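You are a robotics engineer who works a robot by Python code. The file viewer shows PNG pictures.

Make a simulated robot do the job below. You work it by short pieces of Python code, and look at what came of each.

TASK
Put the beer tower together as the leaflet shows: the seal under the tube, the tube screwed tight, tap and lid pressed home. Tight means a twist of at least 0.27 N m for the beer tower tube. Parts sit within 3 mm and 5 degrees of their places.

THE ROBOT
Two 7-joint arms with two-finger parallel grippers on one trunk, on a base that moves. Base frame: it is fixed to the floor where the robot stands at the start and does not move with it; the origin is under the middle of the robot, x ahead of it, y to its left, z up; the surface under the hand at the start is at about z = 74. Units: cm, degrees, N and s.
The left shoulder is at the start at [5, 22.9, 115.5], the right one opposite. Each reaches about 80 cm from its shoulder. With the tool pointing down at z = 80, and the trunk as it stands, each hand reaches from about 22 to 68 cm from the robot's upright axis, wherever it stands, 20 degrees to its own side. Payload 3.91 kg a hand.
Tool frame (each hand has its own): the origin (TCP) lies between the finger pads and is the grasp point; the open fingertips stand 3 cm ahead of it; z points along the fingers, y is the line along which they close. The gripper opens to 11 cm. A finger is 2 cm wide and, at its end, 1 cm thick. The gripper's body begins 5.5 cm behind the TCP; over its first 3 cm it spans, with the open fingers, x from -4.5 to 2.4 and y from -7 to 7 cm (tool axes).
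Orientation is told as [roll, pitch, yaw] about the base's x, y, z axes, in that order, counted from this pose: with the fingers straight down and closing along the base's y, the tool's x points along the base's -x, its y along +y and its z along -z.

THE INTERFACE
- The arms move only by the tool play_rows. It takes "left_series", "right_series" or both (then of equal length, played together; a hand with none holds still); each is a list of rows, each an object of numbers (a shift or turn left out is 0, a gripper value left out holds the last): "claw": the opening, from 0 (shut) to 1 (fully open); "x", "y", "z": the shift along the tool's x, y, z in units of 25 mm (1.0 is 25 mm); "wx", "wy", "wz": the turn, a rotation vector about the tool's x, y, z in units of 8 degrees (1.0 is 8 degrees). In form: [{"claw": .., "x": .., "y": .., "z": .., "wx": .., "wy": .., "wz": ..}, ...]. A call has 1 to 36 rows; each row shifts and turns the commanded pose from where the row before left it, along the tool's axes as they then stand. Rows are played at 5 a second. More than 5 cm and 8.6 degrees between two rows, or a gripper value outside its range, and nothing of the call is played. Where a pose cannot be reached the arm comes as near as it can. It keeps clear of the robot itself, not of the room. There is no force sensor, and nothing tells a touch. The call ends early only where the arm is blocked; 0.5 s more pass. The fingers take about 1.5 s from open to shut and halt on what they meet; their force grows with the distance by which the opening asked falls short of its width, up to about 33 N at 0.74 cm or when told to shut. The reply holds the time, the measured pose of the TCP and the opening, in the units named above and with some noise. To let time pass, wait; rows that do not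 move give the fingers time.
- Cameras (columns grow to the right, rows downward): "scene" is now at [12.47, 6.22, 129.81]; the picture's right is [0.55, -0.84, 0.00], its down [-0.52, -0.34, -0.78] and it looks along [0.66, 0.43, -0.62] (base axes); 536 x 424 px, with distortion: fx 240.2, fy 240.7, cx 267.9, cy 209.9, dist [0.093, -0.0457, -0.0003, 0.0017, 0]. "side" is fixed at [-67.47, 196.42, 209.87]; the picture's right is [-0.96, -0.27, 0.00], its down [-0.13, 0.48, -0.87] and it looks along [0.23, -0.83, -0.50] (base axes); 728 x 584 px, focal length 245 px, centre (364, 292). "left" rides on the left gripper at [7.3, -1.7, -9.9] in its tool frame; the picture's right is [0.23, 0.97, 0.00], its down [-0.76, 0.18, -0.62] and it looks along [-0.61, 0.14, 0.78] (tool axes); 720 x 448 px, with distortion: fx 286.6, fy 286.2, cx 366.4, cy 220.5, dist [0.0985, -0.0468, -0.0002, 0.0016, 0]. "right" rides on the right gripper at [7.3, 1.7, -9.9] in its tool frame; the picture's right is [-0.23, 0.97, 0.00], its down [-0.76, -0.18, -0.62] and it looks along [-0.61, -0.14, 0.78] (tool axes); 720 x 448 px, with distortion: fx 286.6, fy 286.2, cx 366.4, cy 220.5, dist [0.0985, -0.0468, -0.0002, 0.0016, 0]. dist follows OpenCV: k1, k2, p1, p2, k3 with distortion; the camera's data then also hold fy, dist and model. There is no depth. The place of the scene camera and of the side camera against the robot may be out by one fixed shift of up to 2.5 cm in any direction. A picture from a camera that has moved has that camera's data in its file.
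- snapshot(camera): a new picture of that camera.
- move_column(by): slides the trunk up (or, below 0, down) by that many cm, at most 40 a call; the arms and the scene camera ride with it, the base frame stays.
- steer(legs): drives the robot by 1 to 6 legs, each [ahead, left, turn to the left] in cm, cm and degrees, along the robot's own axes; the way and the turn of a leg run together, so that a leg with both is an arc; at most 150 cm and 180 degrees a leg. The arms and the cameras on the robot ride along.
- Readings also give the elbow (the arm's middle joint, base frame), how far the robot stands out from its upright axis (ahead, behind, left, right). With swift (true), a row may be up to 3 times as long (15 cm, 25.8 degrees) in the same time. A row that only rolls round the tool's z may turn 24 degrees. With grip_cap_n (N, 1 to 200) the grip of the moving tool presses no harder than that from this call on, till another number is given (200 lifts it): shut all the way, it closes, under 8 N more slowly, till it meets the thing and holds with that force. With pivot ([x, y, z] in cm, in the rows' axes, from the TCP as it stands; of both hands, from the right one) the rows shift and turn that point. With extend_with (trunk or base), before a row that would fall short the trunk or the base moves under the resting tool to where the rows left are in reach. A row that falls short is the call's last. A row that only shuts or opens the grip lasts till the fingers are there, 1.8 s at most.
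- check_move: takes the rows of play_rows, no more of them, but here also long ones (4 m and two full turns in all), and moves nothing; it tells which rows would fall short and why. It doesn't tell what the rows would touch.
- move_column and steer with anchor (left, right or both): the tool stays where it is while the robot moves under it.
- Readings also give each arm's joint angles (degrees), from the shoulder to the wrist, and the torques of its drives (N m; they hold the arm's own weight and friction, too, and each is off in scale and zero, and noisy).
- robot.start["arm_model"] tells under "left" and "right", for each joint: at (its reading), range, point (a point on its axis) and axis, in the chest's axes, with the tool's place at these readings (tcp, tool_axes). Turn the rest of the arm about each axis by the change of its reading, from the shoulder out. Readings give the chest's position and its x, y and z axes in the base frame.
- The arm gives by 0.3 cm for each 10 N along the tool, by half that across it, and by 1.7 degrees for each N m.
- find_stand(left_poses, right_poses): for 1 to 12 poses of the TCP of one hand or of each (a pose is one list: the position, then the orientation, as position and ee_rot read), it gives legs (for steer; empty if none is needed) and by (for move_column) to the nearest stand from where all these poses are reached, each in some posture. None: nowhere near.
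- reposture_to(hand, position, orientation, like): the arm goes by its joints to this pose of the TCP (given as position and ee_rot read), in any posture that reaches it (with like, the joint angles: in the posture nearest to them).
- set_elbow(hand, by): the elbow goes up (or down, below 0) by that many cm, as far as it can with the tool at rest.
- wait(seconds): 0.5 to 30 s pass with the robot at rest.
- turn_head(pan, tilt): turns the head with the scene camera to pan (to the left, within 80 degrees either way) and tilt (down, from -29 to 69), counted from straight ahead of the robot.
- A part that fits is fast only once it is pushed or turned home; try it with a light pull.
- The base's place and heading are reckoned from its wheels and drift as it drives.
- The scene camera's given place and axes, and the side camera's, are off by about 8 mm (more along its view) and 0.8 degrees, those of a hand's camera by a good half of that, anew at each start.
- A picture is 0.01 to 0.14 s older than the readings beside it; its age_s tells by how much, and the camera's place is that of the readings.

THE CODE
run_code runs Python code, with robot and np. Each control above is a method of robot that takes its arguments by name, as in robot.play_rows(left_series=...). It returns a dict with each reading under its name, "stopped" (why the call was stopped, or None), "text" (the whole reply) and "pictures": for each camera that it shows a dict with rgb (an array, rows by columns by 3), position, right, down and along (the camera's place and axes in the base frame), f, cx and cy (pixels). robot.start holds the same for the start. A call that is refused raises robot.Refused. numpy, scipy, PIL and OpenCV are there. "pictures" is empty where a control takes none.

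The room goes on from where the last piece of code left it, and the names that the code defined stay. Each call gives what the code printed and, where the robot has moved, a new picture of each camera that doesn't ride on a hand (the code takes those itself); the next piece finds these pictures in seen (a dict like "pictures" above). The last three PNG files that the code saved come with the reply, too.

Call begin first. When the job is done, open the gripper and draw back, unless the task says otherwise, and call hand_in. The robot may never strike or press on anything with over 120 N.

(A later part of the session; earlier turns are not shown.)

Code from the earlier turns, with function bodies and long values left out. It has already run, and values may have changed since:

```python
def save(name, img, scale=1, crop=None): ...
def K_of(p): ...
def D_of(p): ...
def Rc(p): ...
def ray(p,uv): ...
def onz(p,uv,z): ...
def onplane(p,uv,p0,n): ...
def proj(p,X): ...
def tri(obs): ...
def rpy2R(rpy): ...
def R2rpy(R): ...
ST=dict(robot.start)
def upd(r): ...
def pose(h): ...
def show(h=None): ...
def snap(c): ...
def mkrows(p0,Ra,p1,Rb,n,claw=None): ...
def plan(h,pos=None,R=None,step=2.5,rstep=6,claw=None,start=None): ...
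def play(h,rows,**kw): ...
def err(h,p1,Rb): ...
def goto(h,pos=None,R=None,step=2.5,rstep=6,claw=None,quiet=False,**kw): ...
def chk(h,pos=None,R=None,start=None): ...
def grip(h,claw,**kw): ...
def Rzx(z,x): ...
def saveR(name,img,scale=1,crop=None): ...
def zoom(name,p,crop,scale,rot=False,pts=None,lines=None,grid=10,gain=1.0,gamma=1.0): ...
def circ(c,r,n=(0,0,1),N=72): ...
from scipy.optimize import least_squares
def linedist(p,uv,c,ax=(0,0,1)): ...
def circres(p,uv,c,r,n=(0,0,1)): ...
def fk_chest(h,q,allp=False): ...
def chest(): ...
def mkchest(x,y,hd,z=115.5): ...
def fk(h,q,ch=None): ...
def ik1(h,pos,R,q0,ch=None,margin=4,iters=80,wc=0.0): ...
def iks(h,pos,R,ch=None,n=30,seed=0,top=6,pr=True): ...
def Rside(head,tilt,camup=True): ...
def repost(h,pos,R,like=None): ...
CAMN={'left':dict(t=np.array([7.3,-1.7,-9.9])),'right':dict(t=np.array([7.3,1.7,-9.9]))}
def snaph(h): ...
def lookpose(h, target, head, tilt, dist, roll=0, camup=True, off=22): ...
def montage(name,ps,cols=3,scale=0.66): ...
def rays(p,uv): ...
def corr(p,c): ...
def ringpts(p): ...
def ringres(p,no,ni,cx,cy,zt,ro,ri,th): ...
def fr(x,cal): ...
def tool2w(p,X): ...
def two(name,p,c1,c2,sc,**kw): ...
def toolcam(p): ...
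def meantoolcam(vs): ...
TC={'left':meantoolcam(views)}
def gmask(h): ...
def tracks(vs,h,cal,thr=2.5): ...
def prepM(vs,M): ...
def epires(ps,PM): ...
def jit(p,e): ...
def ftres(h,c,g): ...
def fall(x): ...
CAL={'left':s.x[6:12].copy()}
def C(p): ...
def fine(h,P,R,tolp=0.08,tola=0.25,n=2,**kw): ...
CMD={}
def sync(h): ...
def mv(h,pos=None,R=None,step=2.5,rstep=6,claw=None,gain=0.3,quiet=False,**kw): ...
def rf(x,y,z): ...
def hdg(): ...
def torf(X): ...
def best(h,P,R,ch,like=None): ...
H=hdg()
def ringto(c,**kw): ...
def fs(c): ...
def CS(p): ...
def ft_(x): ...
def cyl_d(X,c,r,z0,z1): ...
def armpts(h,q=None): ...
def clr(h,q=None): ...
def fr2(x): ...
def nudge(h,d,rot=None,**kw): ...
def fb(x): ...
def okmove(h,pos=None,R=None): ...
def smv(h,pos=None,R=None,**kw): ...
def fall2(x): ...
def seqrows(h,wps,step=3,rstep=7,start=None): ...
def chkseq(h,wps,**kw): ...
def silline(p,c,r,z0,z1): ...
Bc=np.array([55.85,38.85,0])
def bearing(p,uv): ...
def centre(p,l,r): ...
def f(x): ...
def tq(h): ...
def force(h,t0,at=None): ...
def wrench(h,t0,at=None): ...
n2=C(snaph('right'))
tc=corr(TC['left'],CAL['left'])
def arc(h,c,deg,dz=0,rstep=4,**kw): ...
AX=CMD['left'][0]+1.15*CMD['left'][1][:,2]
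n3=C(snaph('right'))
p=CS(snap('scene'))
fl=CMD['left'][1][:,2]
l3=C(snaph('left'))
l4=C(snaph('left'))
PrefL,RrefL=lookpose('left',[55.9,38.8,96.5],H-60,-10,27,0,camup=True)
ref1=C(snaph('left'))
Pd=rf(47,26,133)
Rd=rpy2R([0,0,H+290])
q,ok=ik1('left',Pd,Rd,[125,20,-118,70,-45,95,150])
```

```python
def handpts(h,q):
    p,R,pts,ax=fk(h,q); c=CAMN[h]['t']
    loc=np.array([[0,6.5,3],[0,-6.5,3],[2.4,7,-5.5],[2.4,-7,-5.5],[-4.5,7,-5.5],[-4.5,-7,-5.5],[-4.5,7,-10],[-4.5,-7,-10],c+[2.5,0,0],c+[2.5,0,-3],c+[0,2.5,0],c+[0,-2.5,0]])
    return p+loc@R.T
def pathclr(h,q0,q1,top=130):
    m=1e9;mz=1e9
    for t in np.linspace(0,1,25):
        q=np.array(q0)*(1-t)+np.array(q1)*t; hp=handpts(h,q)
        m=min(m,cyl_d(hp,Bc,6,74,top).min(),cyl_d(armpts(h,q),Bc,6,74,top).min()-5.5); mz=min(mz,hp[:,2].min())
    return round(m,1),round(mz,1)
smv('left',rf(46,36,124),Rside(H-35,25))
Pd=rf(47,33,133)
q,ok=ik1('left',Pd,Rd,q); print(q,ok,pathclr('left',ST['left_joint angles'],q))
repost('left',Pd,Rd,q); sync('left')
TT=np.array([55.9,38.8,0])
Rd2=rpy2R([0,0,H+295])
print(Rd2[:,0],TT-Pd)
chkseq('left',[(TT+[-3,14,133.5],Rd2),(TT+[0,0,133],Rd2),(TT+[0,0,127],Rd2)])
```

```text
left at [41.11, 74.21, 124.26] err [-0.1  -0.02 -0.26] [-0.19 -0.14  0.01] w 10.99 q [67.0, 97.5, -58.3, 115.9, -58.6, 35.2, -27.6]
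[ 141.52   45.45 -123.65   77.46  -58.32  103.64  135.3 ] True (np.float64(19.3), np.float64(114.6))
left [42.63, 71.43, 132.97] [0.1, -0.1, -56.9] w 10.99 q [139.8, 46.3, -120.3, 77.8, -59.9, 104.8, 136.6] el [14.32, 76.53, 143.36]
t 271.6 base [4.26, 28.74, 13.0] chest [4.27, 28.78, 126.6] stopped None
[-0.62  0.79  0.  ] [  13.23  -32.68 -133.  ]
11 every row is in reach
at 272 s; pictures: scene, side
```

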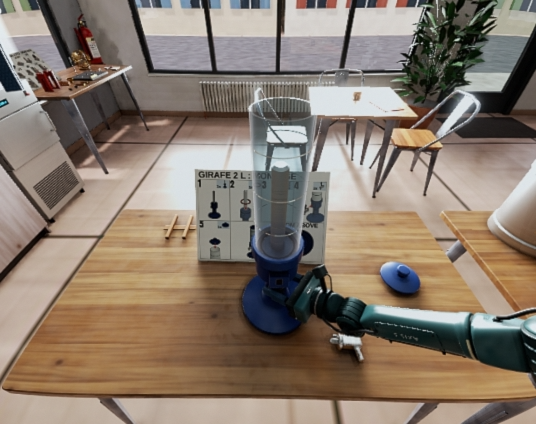

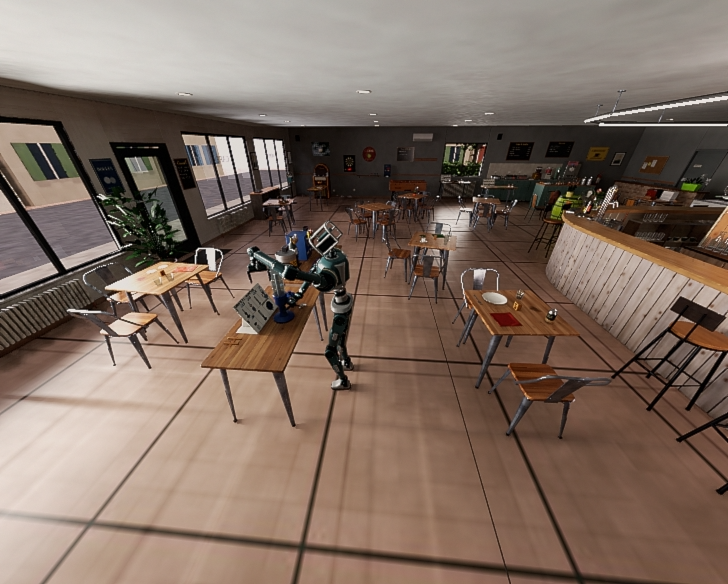

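```python
smv('left',TT+10*Rd2[:,0]+[0,0,134],Rd2,step=2)
g1=C(snaph('left'))
smv('left',TT+[0,0,133.5],Rd2,step=1.5)
g2=C(snaph('left'))
h1=zoom('a.png',g1,(230,60,530,300),4,lines=[circ(TT+[0,0,128.6],4.95)])
h2=zoom('b.png',g2,(230,30,530,270),4,lines=[circ(TT+[0,0,128.6],4.95)])
```

```text
left at [49.6, 46.67, 134.02] err [ 0.15  0.01 -0.02] [-0.11 -0.34  0.18] w 10.99 q [134.8, 12.4, -114.3, 66.5, -45.7, 97.9, 162.3]
left at [55.86, 38.7, 133.48] err [0.04 0.1  0.02] [-0.11 -0.34  0.18] w 10.99 q [125.6, -10.2, -113.9, 32.7, -46.5, 105.0, 155.8]
at 277 s; pictures: scene, side, a.png, b.png
```

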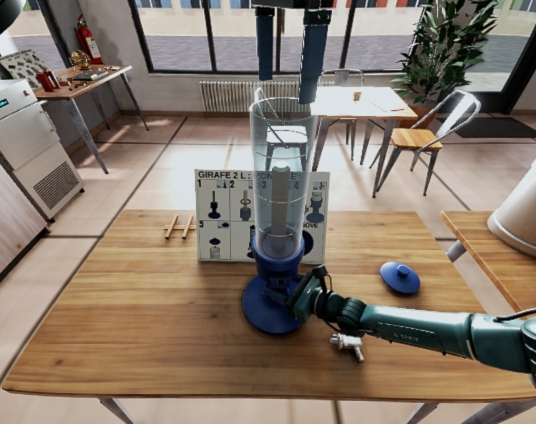

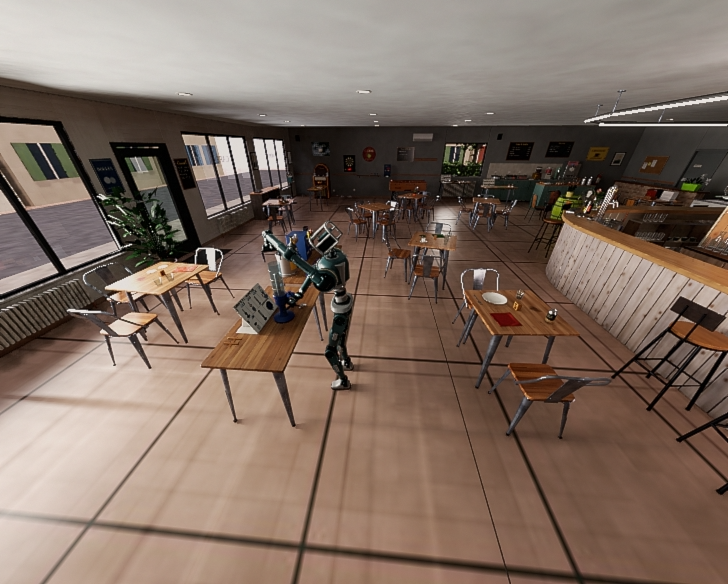

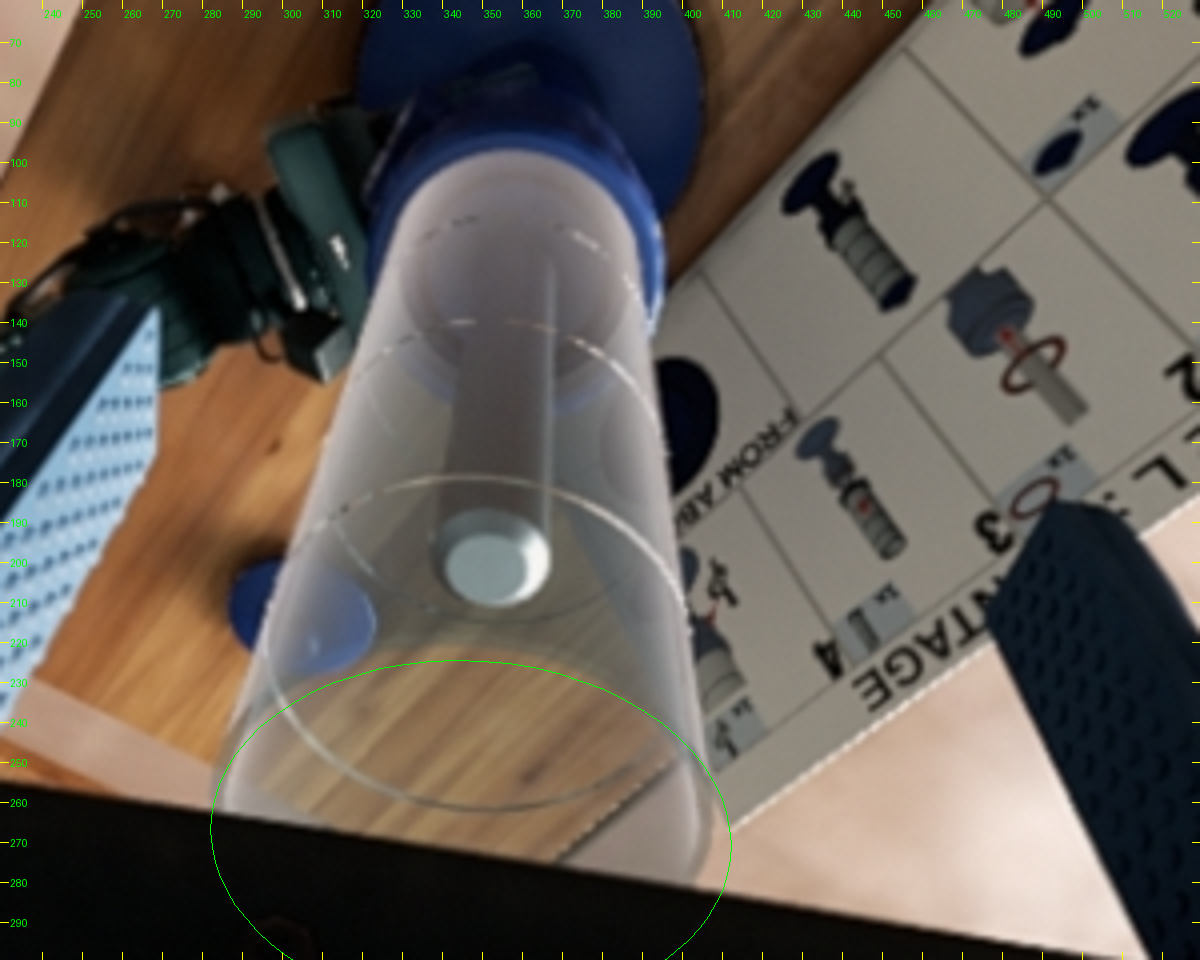

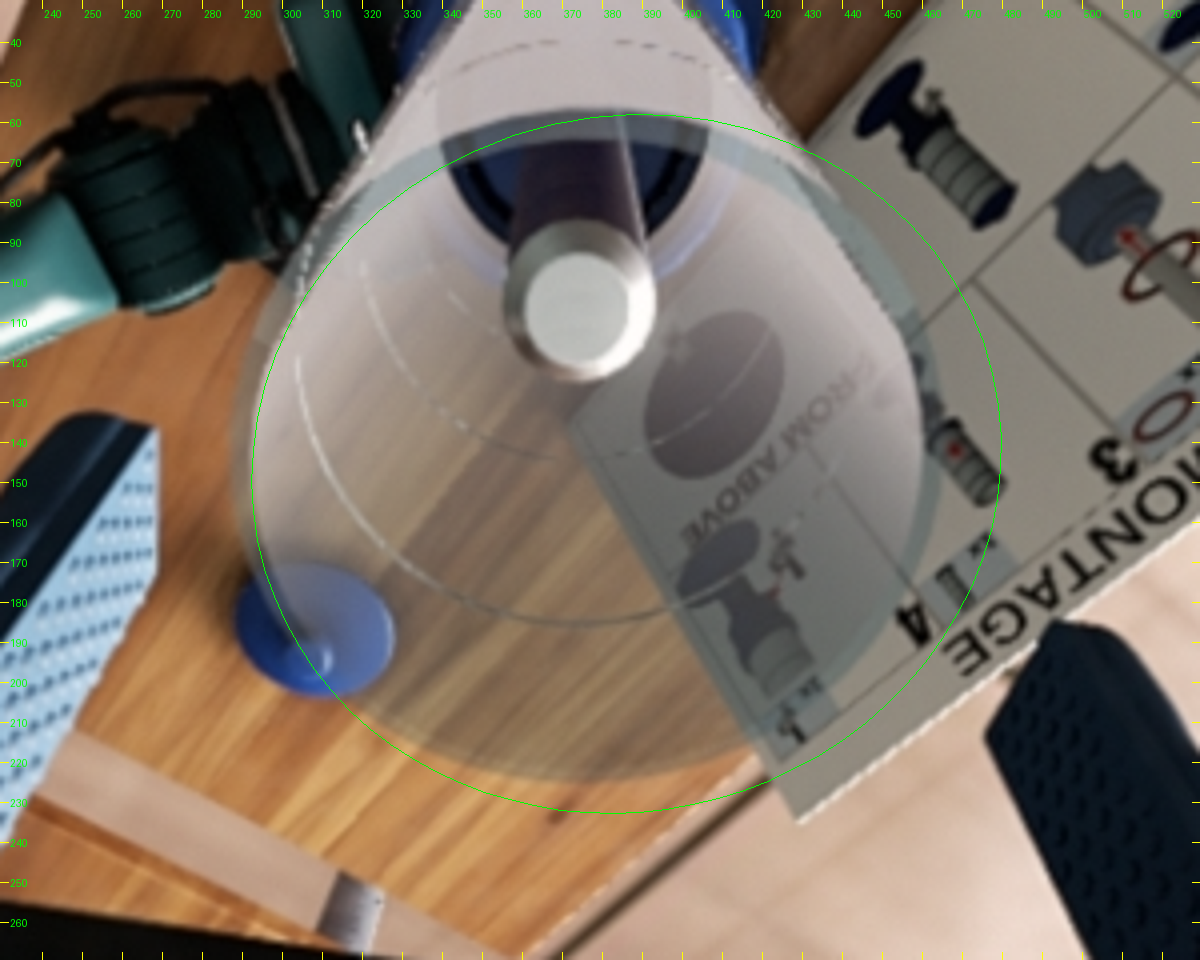

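```python
rim=[(g2,h2(*q)) for q in[(580,107),(450,130),(350,195),(270,305),(232,440),(243,560),(360,705),(470,765),(580,781),(700,764),(850,665),(925,540),(940,430),(900,280),(800,160),(700,118)]]+[(g1,h1(*q)) for q in[(212,790),(712,820),(695,880)]]
s=least_squares(lambda x:[circres(p,uv,x[:3],4.97) for p,uv in rim],[55.6,38.4,128]); print('rim',s.x,s.fun); RIM=s.x
mk=[(g1,h1(*q)) for q in[(470,477),(340,507),(600,512),(680,600),(330,755),(490,808),(620,775),(268,630)]]+[(g2,h2(*q)) for q in[(298,380),(350,520),(450,595),(580,623),(690,600)]]
s=least_squares(lambda x:[circres(p,uv,x[:3],4.98) for p,uv in mk],[55.6,38.4,122.5]); print('mark',s.x,s.fun)
print('rod top',tri([(g1,h1(486,569)),(g2,h2(577,309))]))
print(pose('left')[0],CMD['left'][0],g2['tR'].T@(RIM-g2['tp']), Rc(toolcam(g2))@(Rc(g2).T@(RIM-g2['position']))+tc['position'])
```

```text
rim [ 55.67  38.41 127.65] [0.42 1.08 0.4  0.73 0.21 2.18 0.26 0.26 0.01 0.48 0.57 0.94 1.62 1.36 1.14 0.31 3.27 2.31 2.49]
mark [ 55.73  38.46 122.46] [0.29 0.34 0.98 1.46 1.62 0.45 1.44 2.46 1.79 2.99 0.86 0.29 0.49]
rod top (array([ 55.72,  38.48, 118.53]), [0.11939815287014363, 0.11939815287015461])
[ 55.86  38.7  133.48] [ 55.89  38.77 133.49] [-0.15 -0.31  5.83] [-0.19 -0.12  5.74]
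at 277 s; pictures: none, as the robot has not moved
```

```python
TCC={h:corr(TC[h],CAL[h]) for h in('left','right')}
def intool(p,X): t=TCC[p['h']]; return Rc(t)@(Rc(p).T@(np.array(X)-p['position']))+t['position']
o=intool(g2,RIM); print(o)
d=CMD['left'][1]@np.array([o[0],o[1],0]); nudge('left',d)
nudge('left',[0,0,-2.3],step=0.6)
g3=C(snaph('left'))
h3=zoom('b.png',g3,(230,30,530,290),4,lines=[circ(RIM,4.97)])
```

```text
[-0.2  -0.14  5.74]
left at [56.04, 38.34, 133.62] err [-0.14  0.19 -0.13] [-0.08 -0.24  0.13] w 10.99 q [125.5, -10.7, -113.9, 31.8, -46.5, 105.3, 155.7]
left at [55.88, 38.57, 131.33] err [ 0.02 -0.04 -0.14] [-0.06 -0.1   0.13] w 10.99 q [125.0, -7.7, -114.0, 39.6, -46.8, 100.7, 158.5]
at 278 s; pictures: scene, side, b.png
```

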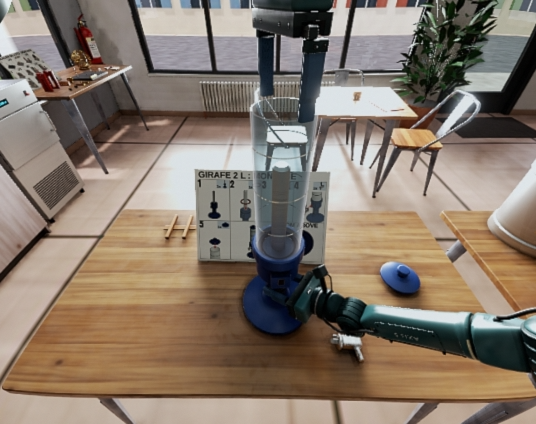

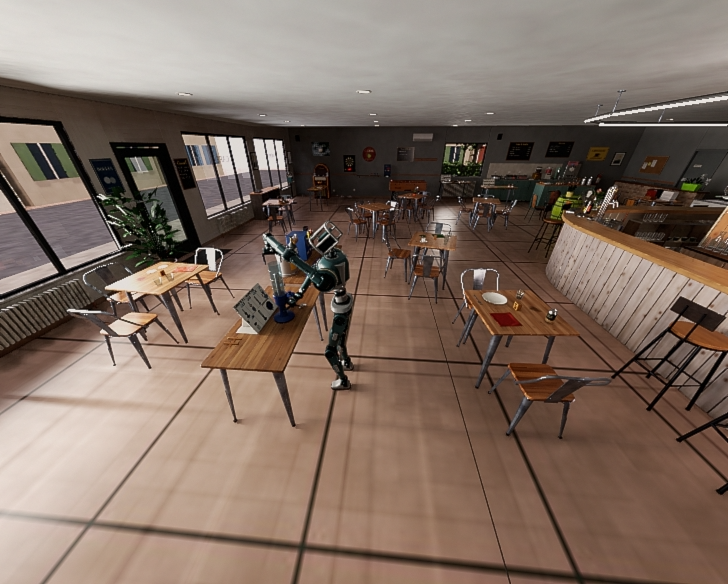

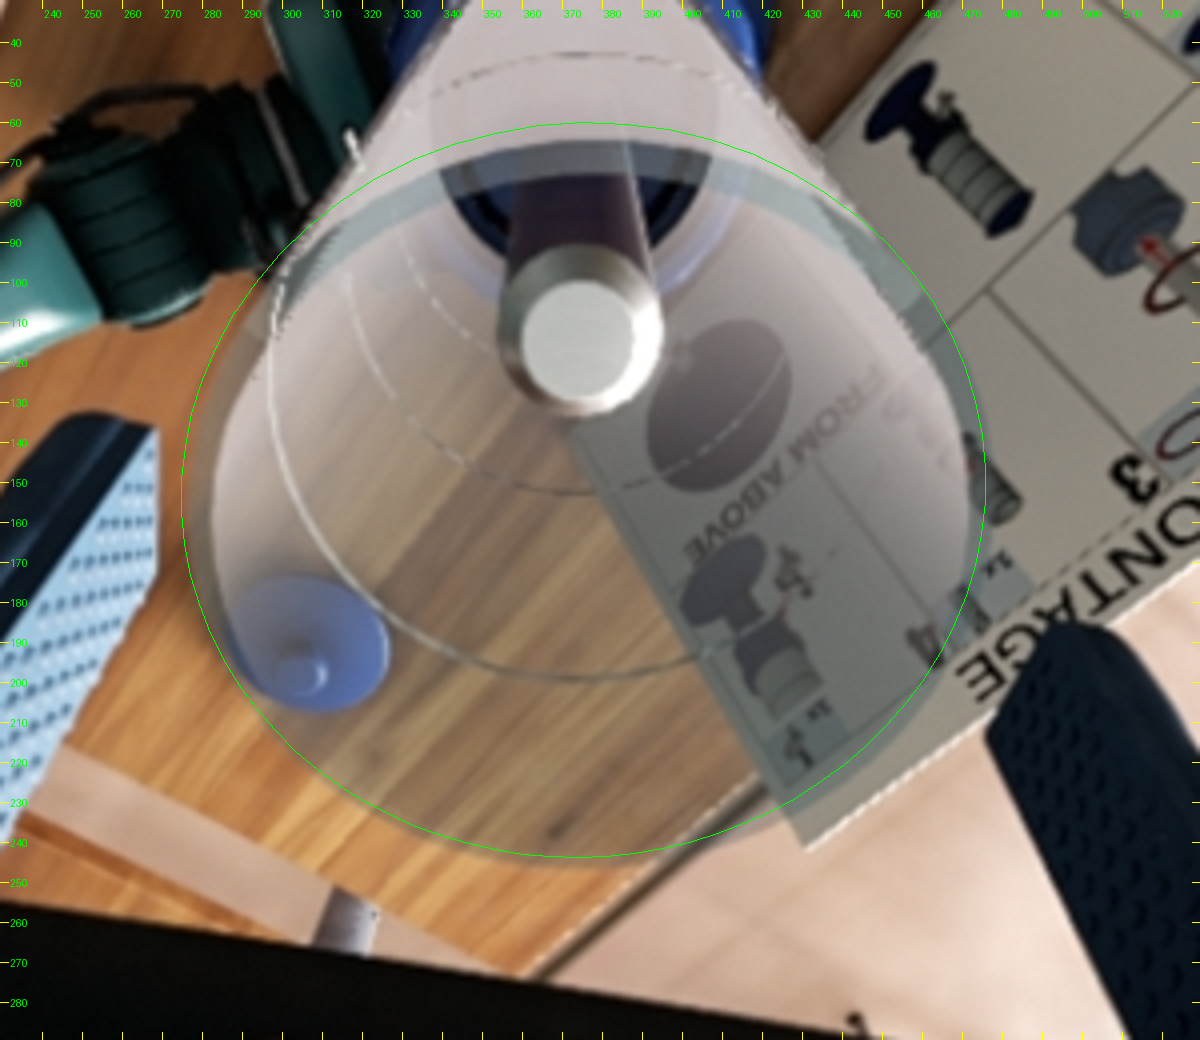

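```python
rim=[(g3,h3(*q)) for q in[(590,140),(450,165),(340,228),(240,330),(185,470),(195,600),(280,750),(420,840),(570,868),(720,847),(860,760),(960,630),(984,490),(925,305),(820,195),(710,155)]]
s=least_squares(lambda x:[circres(p,uv,x[:3],4.97) for p,uv in rim],RIM); o=intool(g3,s.x); print(s.x,np.abs(s.fun).max(),o)
nudge('left',CMD['left'][1]@np.array([o[0],o[1],0]))
nudge('left',[0,0,-(o[2]+1.3)],step=0.6)
g4=C(snaph('left')); tl0=tq('left'); tr1=tq('right')
grip('left',0,grip_cap_n=25); upd(robot.wait(seconds=0.7)); show('left'); print(tq('left'),tl0,err('left',*CMD['left']))
g5=C(snaph('left')); montage('m.png',[g4,g5],cols=2,scale=1)
```

```text
[ 55.79  38.34 127.76] 1.9857274405161676 [-0.16 -0.24  3.51]
left at [55.8, 38.4, 131.22] err [ 0.01 -0.14 -0.03] [-0.06 -0.1   0.13] w 10.99 q [125.0, -8.1, -113.9, 39.4, -46.8, 100.7, 158.7]
left at [55.96, 38.34, 126.52] err [-0.15 -0.08 -0.14] [-0.06 -0.1   0.13] w 10.99 q [122.9, -4.6, -114.9, 49.5, -48.1, 93.2, 162.6]
left grip 9.79
left [55.83, 38.24, 126.48] [-0.1, 0.3, -52.2] w 9.78 q [122.9, -4.5, -114.9, 49.8, -48.1, 93.1, 162.7] el [30.55, 54.13, 142.36]
t 282.8 base [4.26, 28.74, 13.0] chest [4.31, 28.74, 126.6] stopped None
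[11.76  2.72  4.16 -2.71 -0.42  0.28 -0.07] [12.02  2.59  4.71 -2.33 -0.05 -0.02 -0.04] (array([-0.02,  0.02, -0.1 ]), array([-0.14, -0.16,  0.13]))
at 283 s; pictures: scene, side, m.png
```

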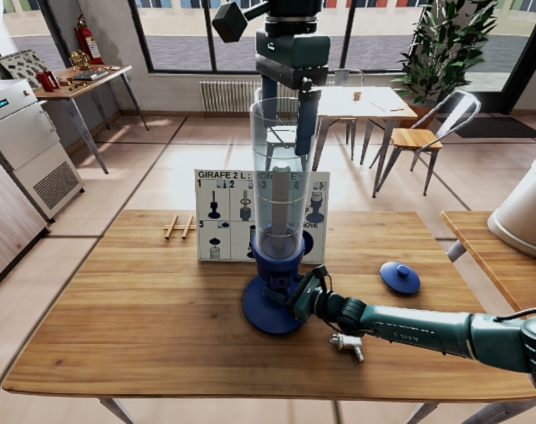

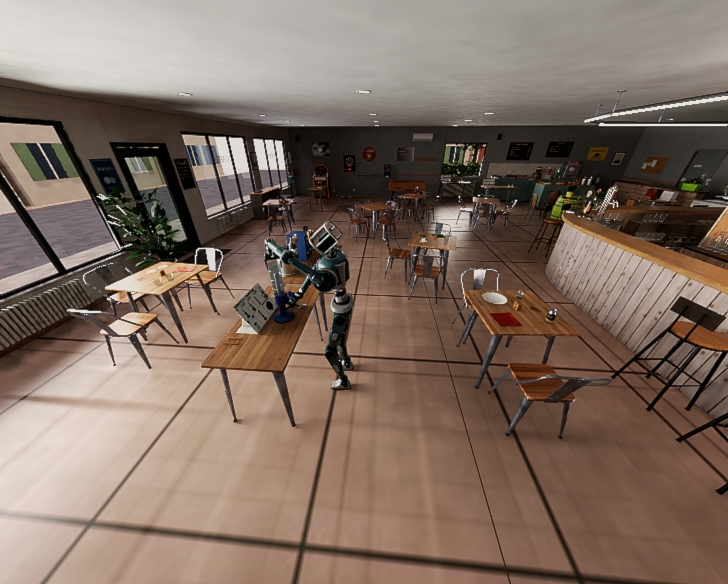

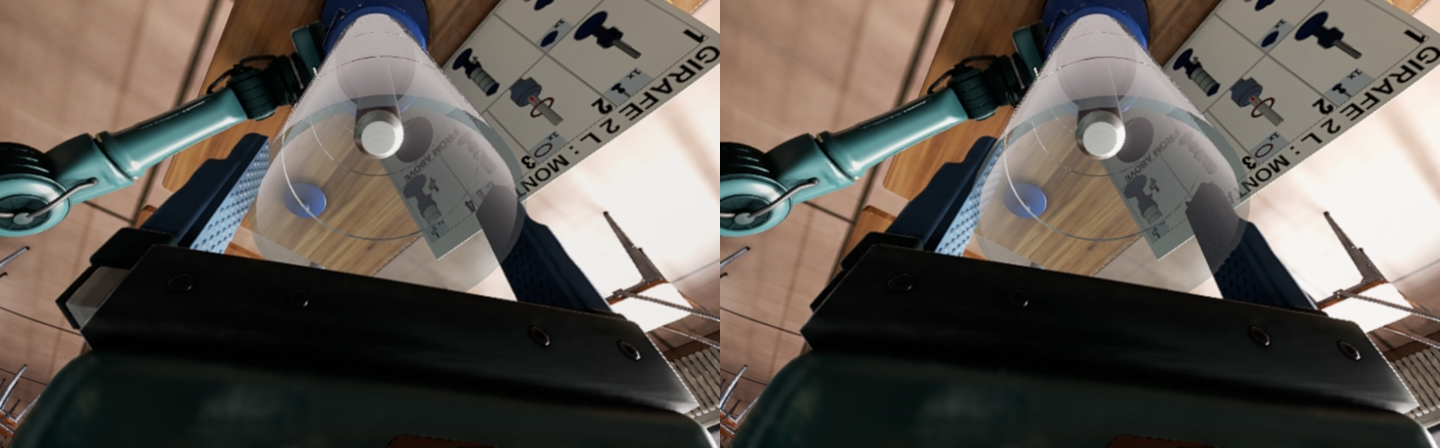

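```python
nudge('left',CMD['left'][1]@np.array([0,-0.12,0.12]),quiet=True)
turned=0
def twist(deg,dz):
    global turned
    r=arc('left',CMD['left'][0],-deg,dz=dz,rstep=4)
    if r is None: return None
    turned+=deg; e,a=err('left',*CMD['left']); er,ar=err('right',*CMD['right'])
    print(turned,'z',ST['left_position'][2],'e',e,a,'tq',ST['left_joint torques'][4:],'q7',ST['left_joint angles'][6],'w',ST['left_grip_width'],'Rrot',round(ar[2],2),r['stopped'])
    return r
for i in range(15):
    r=twist(10,-0.008)
    if r is None or r['stopped'] or abs(tq('left')[6])>0.3: break
```

```text
10 z 126.47 e [-0.08 -0.02 -0.21] [-0.21 -0.05 -0.37] tq [-0.01, -0.07, -0.14] q7 153.7 w 9.78 Rrot 0.77 None
20 z 126.52 e [-0.    0.06 -0.27] [-0.25  0.09 -0.47] tq [-0.13, -0.03, -0.14] q7 144.3 w 9.79 Rrot 0.88 None
30 z 126.51 e [ 0.03  0.08 -0.27] [-0.2  -0.07 -0.27] tq [-1.03, 0.01, -0.12] q7 134.7 w 9.79 Rrot 0.78 None
40 z 126.57 e [-0.03 -0.01 -0.34] [-0.21 -0.03 -0.07] tq [-0.91, -0.1, -0.13] q7 125.0 w 9.79 Rrot 0.78 None
50 z 126.56 e [-0.   -0.01 -0.34] [-0.19  0.1  -0.17] tq [-0.89, -0.04, -0.12] q7 115.5 w 9.79 Rrot 0.87 None
60 z 126.55 e [ 0.02 -0.04 -0.33] [-0.12  0.   -0.27] tq [-0.77, -0.35, -0.17] q7 106.1 w 9.79 Rrot 0.87 None
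70 z 126.4 e [ 0.05 -0.1  -0.19] [-0.2   0.08 -0.27] tq [-0.79, -0.28, -0.15] q7 96.6 w 9.79 Rrot 0.87 None
80 z 126.5 e [ 0.09 -0.02 -0.3 ] [-0.11  0.04 -0.17] tq [-0.81, -0.47, -0.13] q7 86.5 w 9.79 Rrot 0.99 None
90 z 126.48 e [ 0.14 -0.04 -0.29] [-0.1   0.06 -0.27] tq [-0.61, -0.48, -0.12] q7 77.1 w 9.79 Rrot 0.89 None
100 z 126.48 e [ 0.1  -0.06 -0.3 ] [-0.13 -0.06 -0.37] tq [-0.64, -0.57, -0.17] q7 67.3 w 9.78 Rrot 1.09 None
110 z 126.5 e [-0.02 -0.15 -0.32] [ 0.05  0.03 -0.47] tq [-0.2, -0.71, -0.15] q7 57.7 w 9.79 Rrot 0.99 None
120 z 126.51 e [-0.06 -0.11 -0.34] [-0.14 -0.01 -0.57] tq [-0.34, -0.58, -0.12] q7 47.8 w 9.78 Rrot 0.91 None
130 z 126.49 e [-0.02 -0.18 -0.33] [-0.04  0.11 -0.17] tq [-0.28, -0.72, -0.06] q7 37.8 w 9.78 Rrot 0.8 None
140 z 126.42 e [-0.03 -0.26 -0.27] [-0.06 -0.08 -0.07] tq [-0.34, -0.65, -0.11] q7 27.8 w 9.78 Rrot 1.01 None
150 z 126.41 e [ 0.02 -0.26 -0.27] [ 0.02 -0.11 -0.47] tq [-0.03, -0.63, -0.15] q7 18.6 w 9.78 Rrot 0.8 None
at 298 s; pictures: scene, side
```

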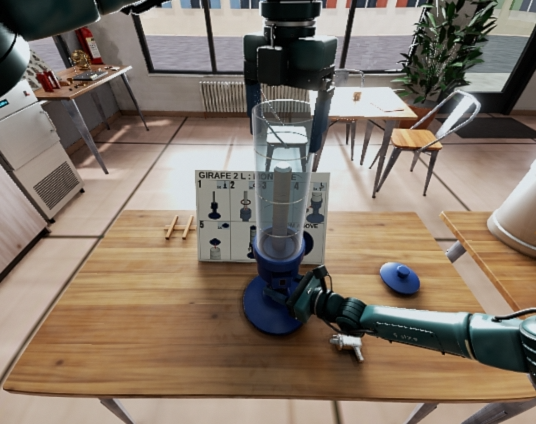

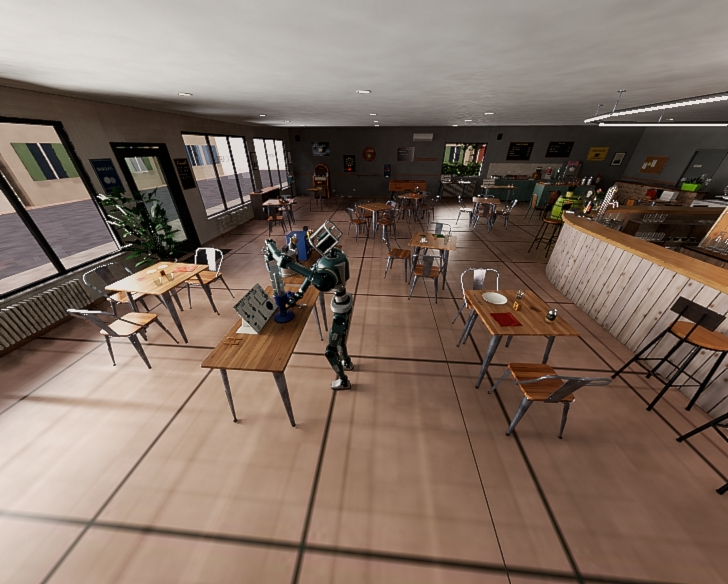

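```python
nudge('left',[0,0.2,0],quiet=True); print(tq('left'))
for i in range(18):
    r=twist(10,-0.008)
    if r is None or r['stopped'] or abs(tq('left')[6])>0.3: break
```

```text
[11.96  1.34  5.67 -2.01 -0.55 -0.56 -0.16]
160 z 126.34 e [-0.15 -0.01 -0.2 ] [-0.05 -0.19 -0.27] tq [-0.34, -0.58, -0.14] q7 8.3 w 9.78 Rrot 0.9 None
170 z 126.39 e [-0.08 -0.13 -0.26] [ 0.05 -0.03 -0.37] tq [-0.39, -0.47, -0.12] q7 -1.5 w 9.78 Rrot 0.9 None
180 z 126.38 e [-0.06 -0.14 -0.26] [ 0.11 -0.12 -0.57] tq [-0.26, -0.65, -0.13] q7 -11.0 w 9.78 Rrot 1.0 None
190 z 126.37 e [-0.12 -0.13 -0.26] [ 0.08 -0.14 -0.47] tq [-0.2, -0.56, -0.09] q7 -21.0 w 9.78 Rrot 0.9 None
200 z 126.35 e [-0.09 -0.16 -0.25] [ 0.19 -0.21 -0.57] tq [-0.02, -0.64, -0.13] q7 -30.7 w 9.78 Rrot 0.89 None
210 z 126.31 e [-0.02 -0.34 -0.21] [ 0.12 -0.04 -0.37] tq [0.02, -0.53, -0.14] q7 -40.6 w 9.78 Rrot 0.88 None
220 z 126.3 e [-0.05 -0.33 -0.21] [ 0.21 -0.07 -0.67] tq [0.07, -0.54, -0.14] q7 -50.4 w 9.78 Rrot 0.88 None
230 z 126.28 e [-0.06 -0.35 -0.2 ] [ 0.1  -0.08 -0.57] tq [0.06, -0.51, -0.12] q7 -60.3 w 9.78 Rrot 0.68 None
240 z 126.33 e [-0.05 -0.24 -0.26] [ 0.08 -0.1  -0.47] tq [0.01, -0.4, -0.09] q7 -70.5 w 9.78 Rrot 0.67 None
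250 z 126.32 e [-0.06 -0.22 -0.26] [ 0.28 -0.13 -0.57] tq [0.38, -0.43, -0.14] q7 -80.1 w 9.78 Rrot 0.47 None
260 z 126.31 e [-0.08 -0.2  -0.25] [ 0.19 -0.25 -0.57] tq [0.68, 0.05, -0.11] q7 -90.2 w 9.78 Rrot 0.57 None
270 z 126.22 e [-0.14 -0.11 -0.17] [ 0.08 -0.2  -0.37] tq [0.42, -0.17, -0.02] q7 -100.2 w 9.78 Rrot 0.47 None
280 z 126.21 e [-0.14 -0.06 -0.17] [ 0.18 -0.25 -0.37] tq [0.35, -0.25, -0.12] q7 -110.1 w 9.78 Rrot 0.47 None
290 z 126.16 e [-0.16  0.01 -0.13] [ 0.01 -0.22 -0.57] tq [0.38, -0.02, -0.12] q7 -119.7 w 9.78 Rrot 0.17 None
300 z 126.15 e [-0.18  0.04 -0.13] [-0.03 -0.22 -0.47] tq [-0.13, -0.28, -0.12] q7 -129.9 w 9.78 Rrot 0.47 None
310 z 126.14 e [-0.19  0.06 -0.12] [-0.07 -0.21 -0.47] tq [0.01, 0.06, -0.04] q7 -139.6 w 9.78 Rrot 0.47 None
320 z 126.14 e [-0.21  0.02 -0.13] [-0.08 -0.1  -0.47] tq [-0.23, 0.27, -0.12] q7 -149.6 w 9.78 Rrot 0.17 None
330 z 126.14 e [-0.21 -0.   -0.14] [-0.   -0.12 -0.57] tq [-0.24, 0.22, -0.14] q7 -159.6 w 9.78 Rrot 0.17 None
at 316 s; pictures: scene, side
```

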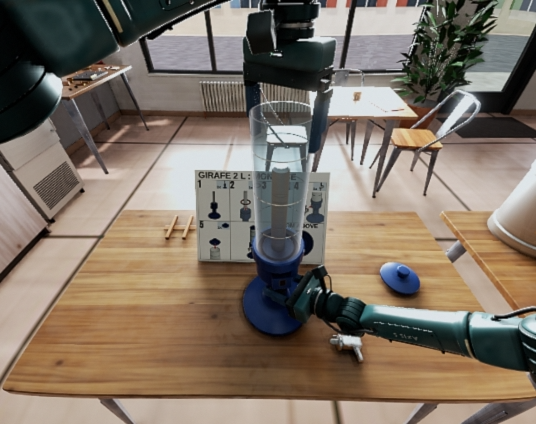

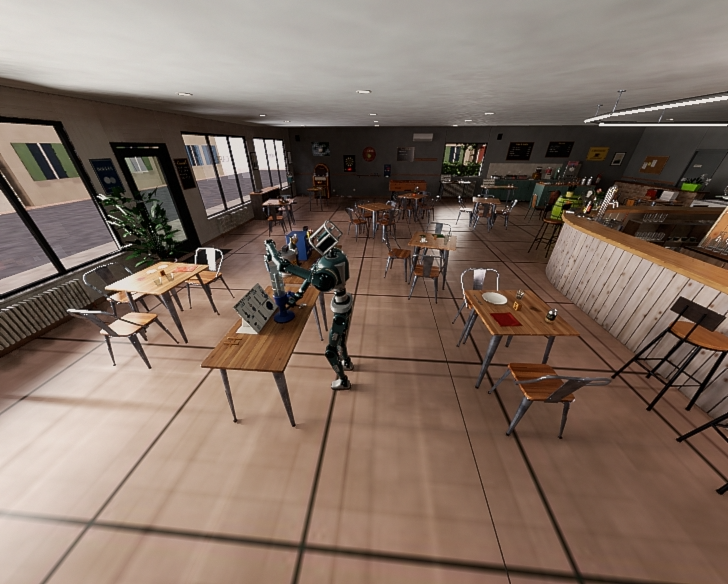

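```python
nudge('left',[0.1,0,0.1],quiet=True)
grip('left',1.0); upd(robot.wait(seconds=0.4))
print(CMD['left'][0],ST['left_position'],tq('left'))
zg=CMD['left'][0][2]
nudge('left',[0,0,5.2],step=0.8)
g6=C(snaph('left'))
for k in range(3): r=arc('left',CMD['left'][0],108,rstep=8); print(ST['left_joint angles'],tq('left'))
g7=C(snaph('left'))
h6=zoom('a.png',g6,(230,30,530,290),4)
h7=zoom('b.png',g7,(230,30,530,290),4)
```

```text
left grip 11.02
Traceback (most recent call last):
  File "code80", line 3, in <module>
    grip('left',1.0); upd(robot.wait(seconds=0.4))
                          ~~~~~~~~~~^^^^^^^^^^^^^
Refused: 0.4 is not a number from 0.5 to 30
at 318 s; pictures: scene, side
```

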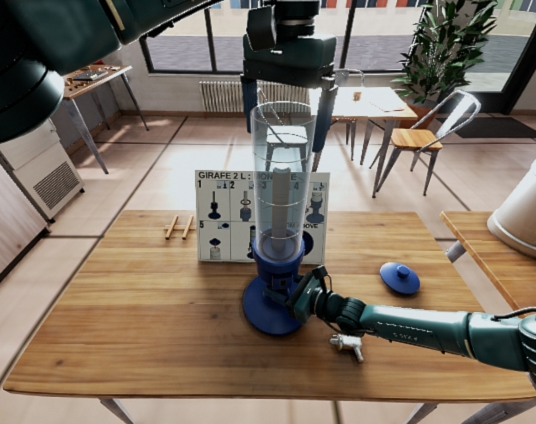

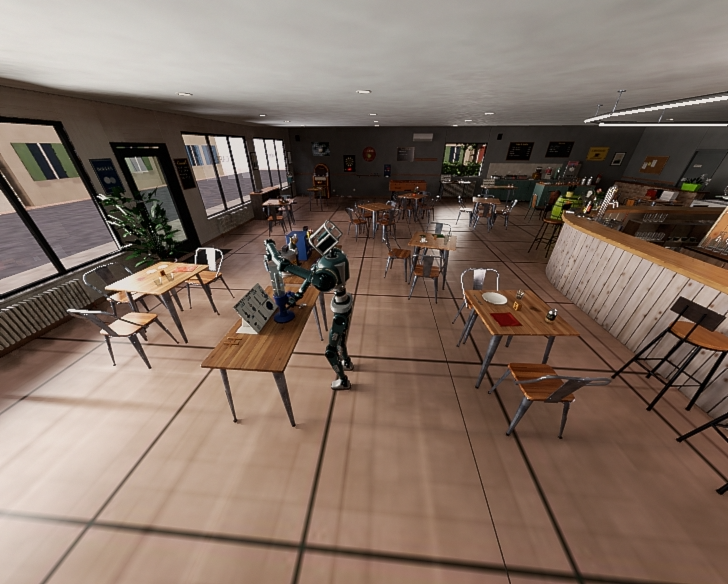

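```python
upd(robot.wait(seconds=0.5))
print(CMD['left'][0],ST['left_position'],tq('left'))
zg=CMD['left'][0][2]
nudge('left',[0,0,5.2],step=0.8)
g6=C(snaph('left'))
for k in range(3): r=arc('left',CMD['left'][0],108,rstep=8); print(ST['left_joint angles'],tq('left'))
g7=C(snaph('left'))
h6=zoom('a.png',g6,(230,30,530,290),4)
h7=zoom('b.png',g7,(230,30,530,290),4)
```

```text
[ 55.82  38.39 126.1 ] [55.83, 38.45, 126.46] [12.49  1.43  6.17 -0.83 -0.02 -0.01 -0.03]
left at [55.93, 38.41, 131.56] err [-0.11 -0.02 -0.26] [ 0.14 -0.28 -0.37] w 11.02 q [114.1, -6.1, -83.2, 39.3, -76.8, 111.0, -165.2]
[116.8, -6.4, -90.2, 38.5, -70.1, 108.6, -58.3] [12.34  1.43  4.57 -1.27  0.03 -0.01 -0.06]
[119.1, -6.0, -96.3, 39.8, -64.1, 106.1, 49.3] [11.63  1.93  4.45 -1.75 -0.16  0.01 -0.09]
[123.0, -7.3, -107.4, 39.0, -53.1, 103.0, 154.8] [12.23  2.63  3.7  -2.26  0.09  0.   -0.03]
at 330 s; pictures: scene, side, a.png, b.png
```

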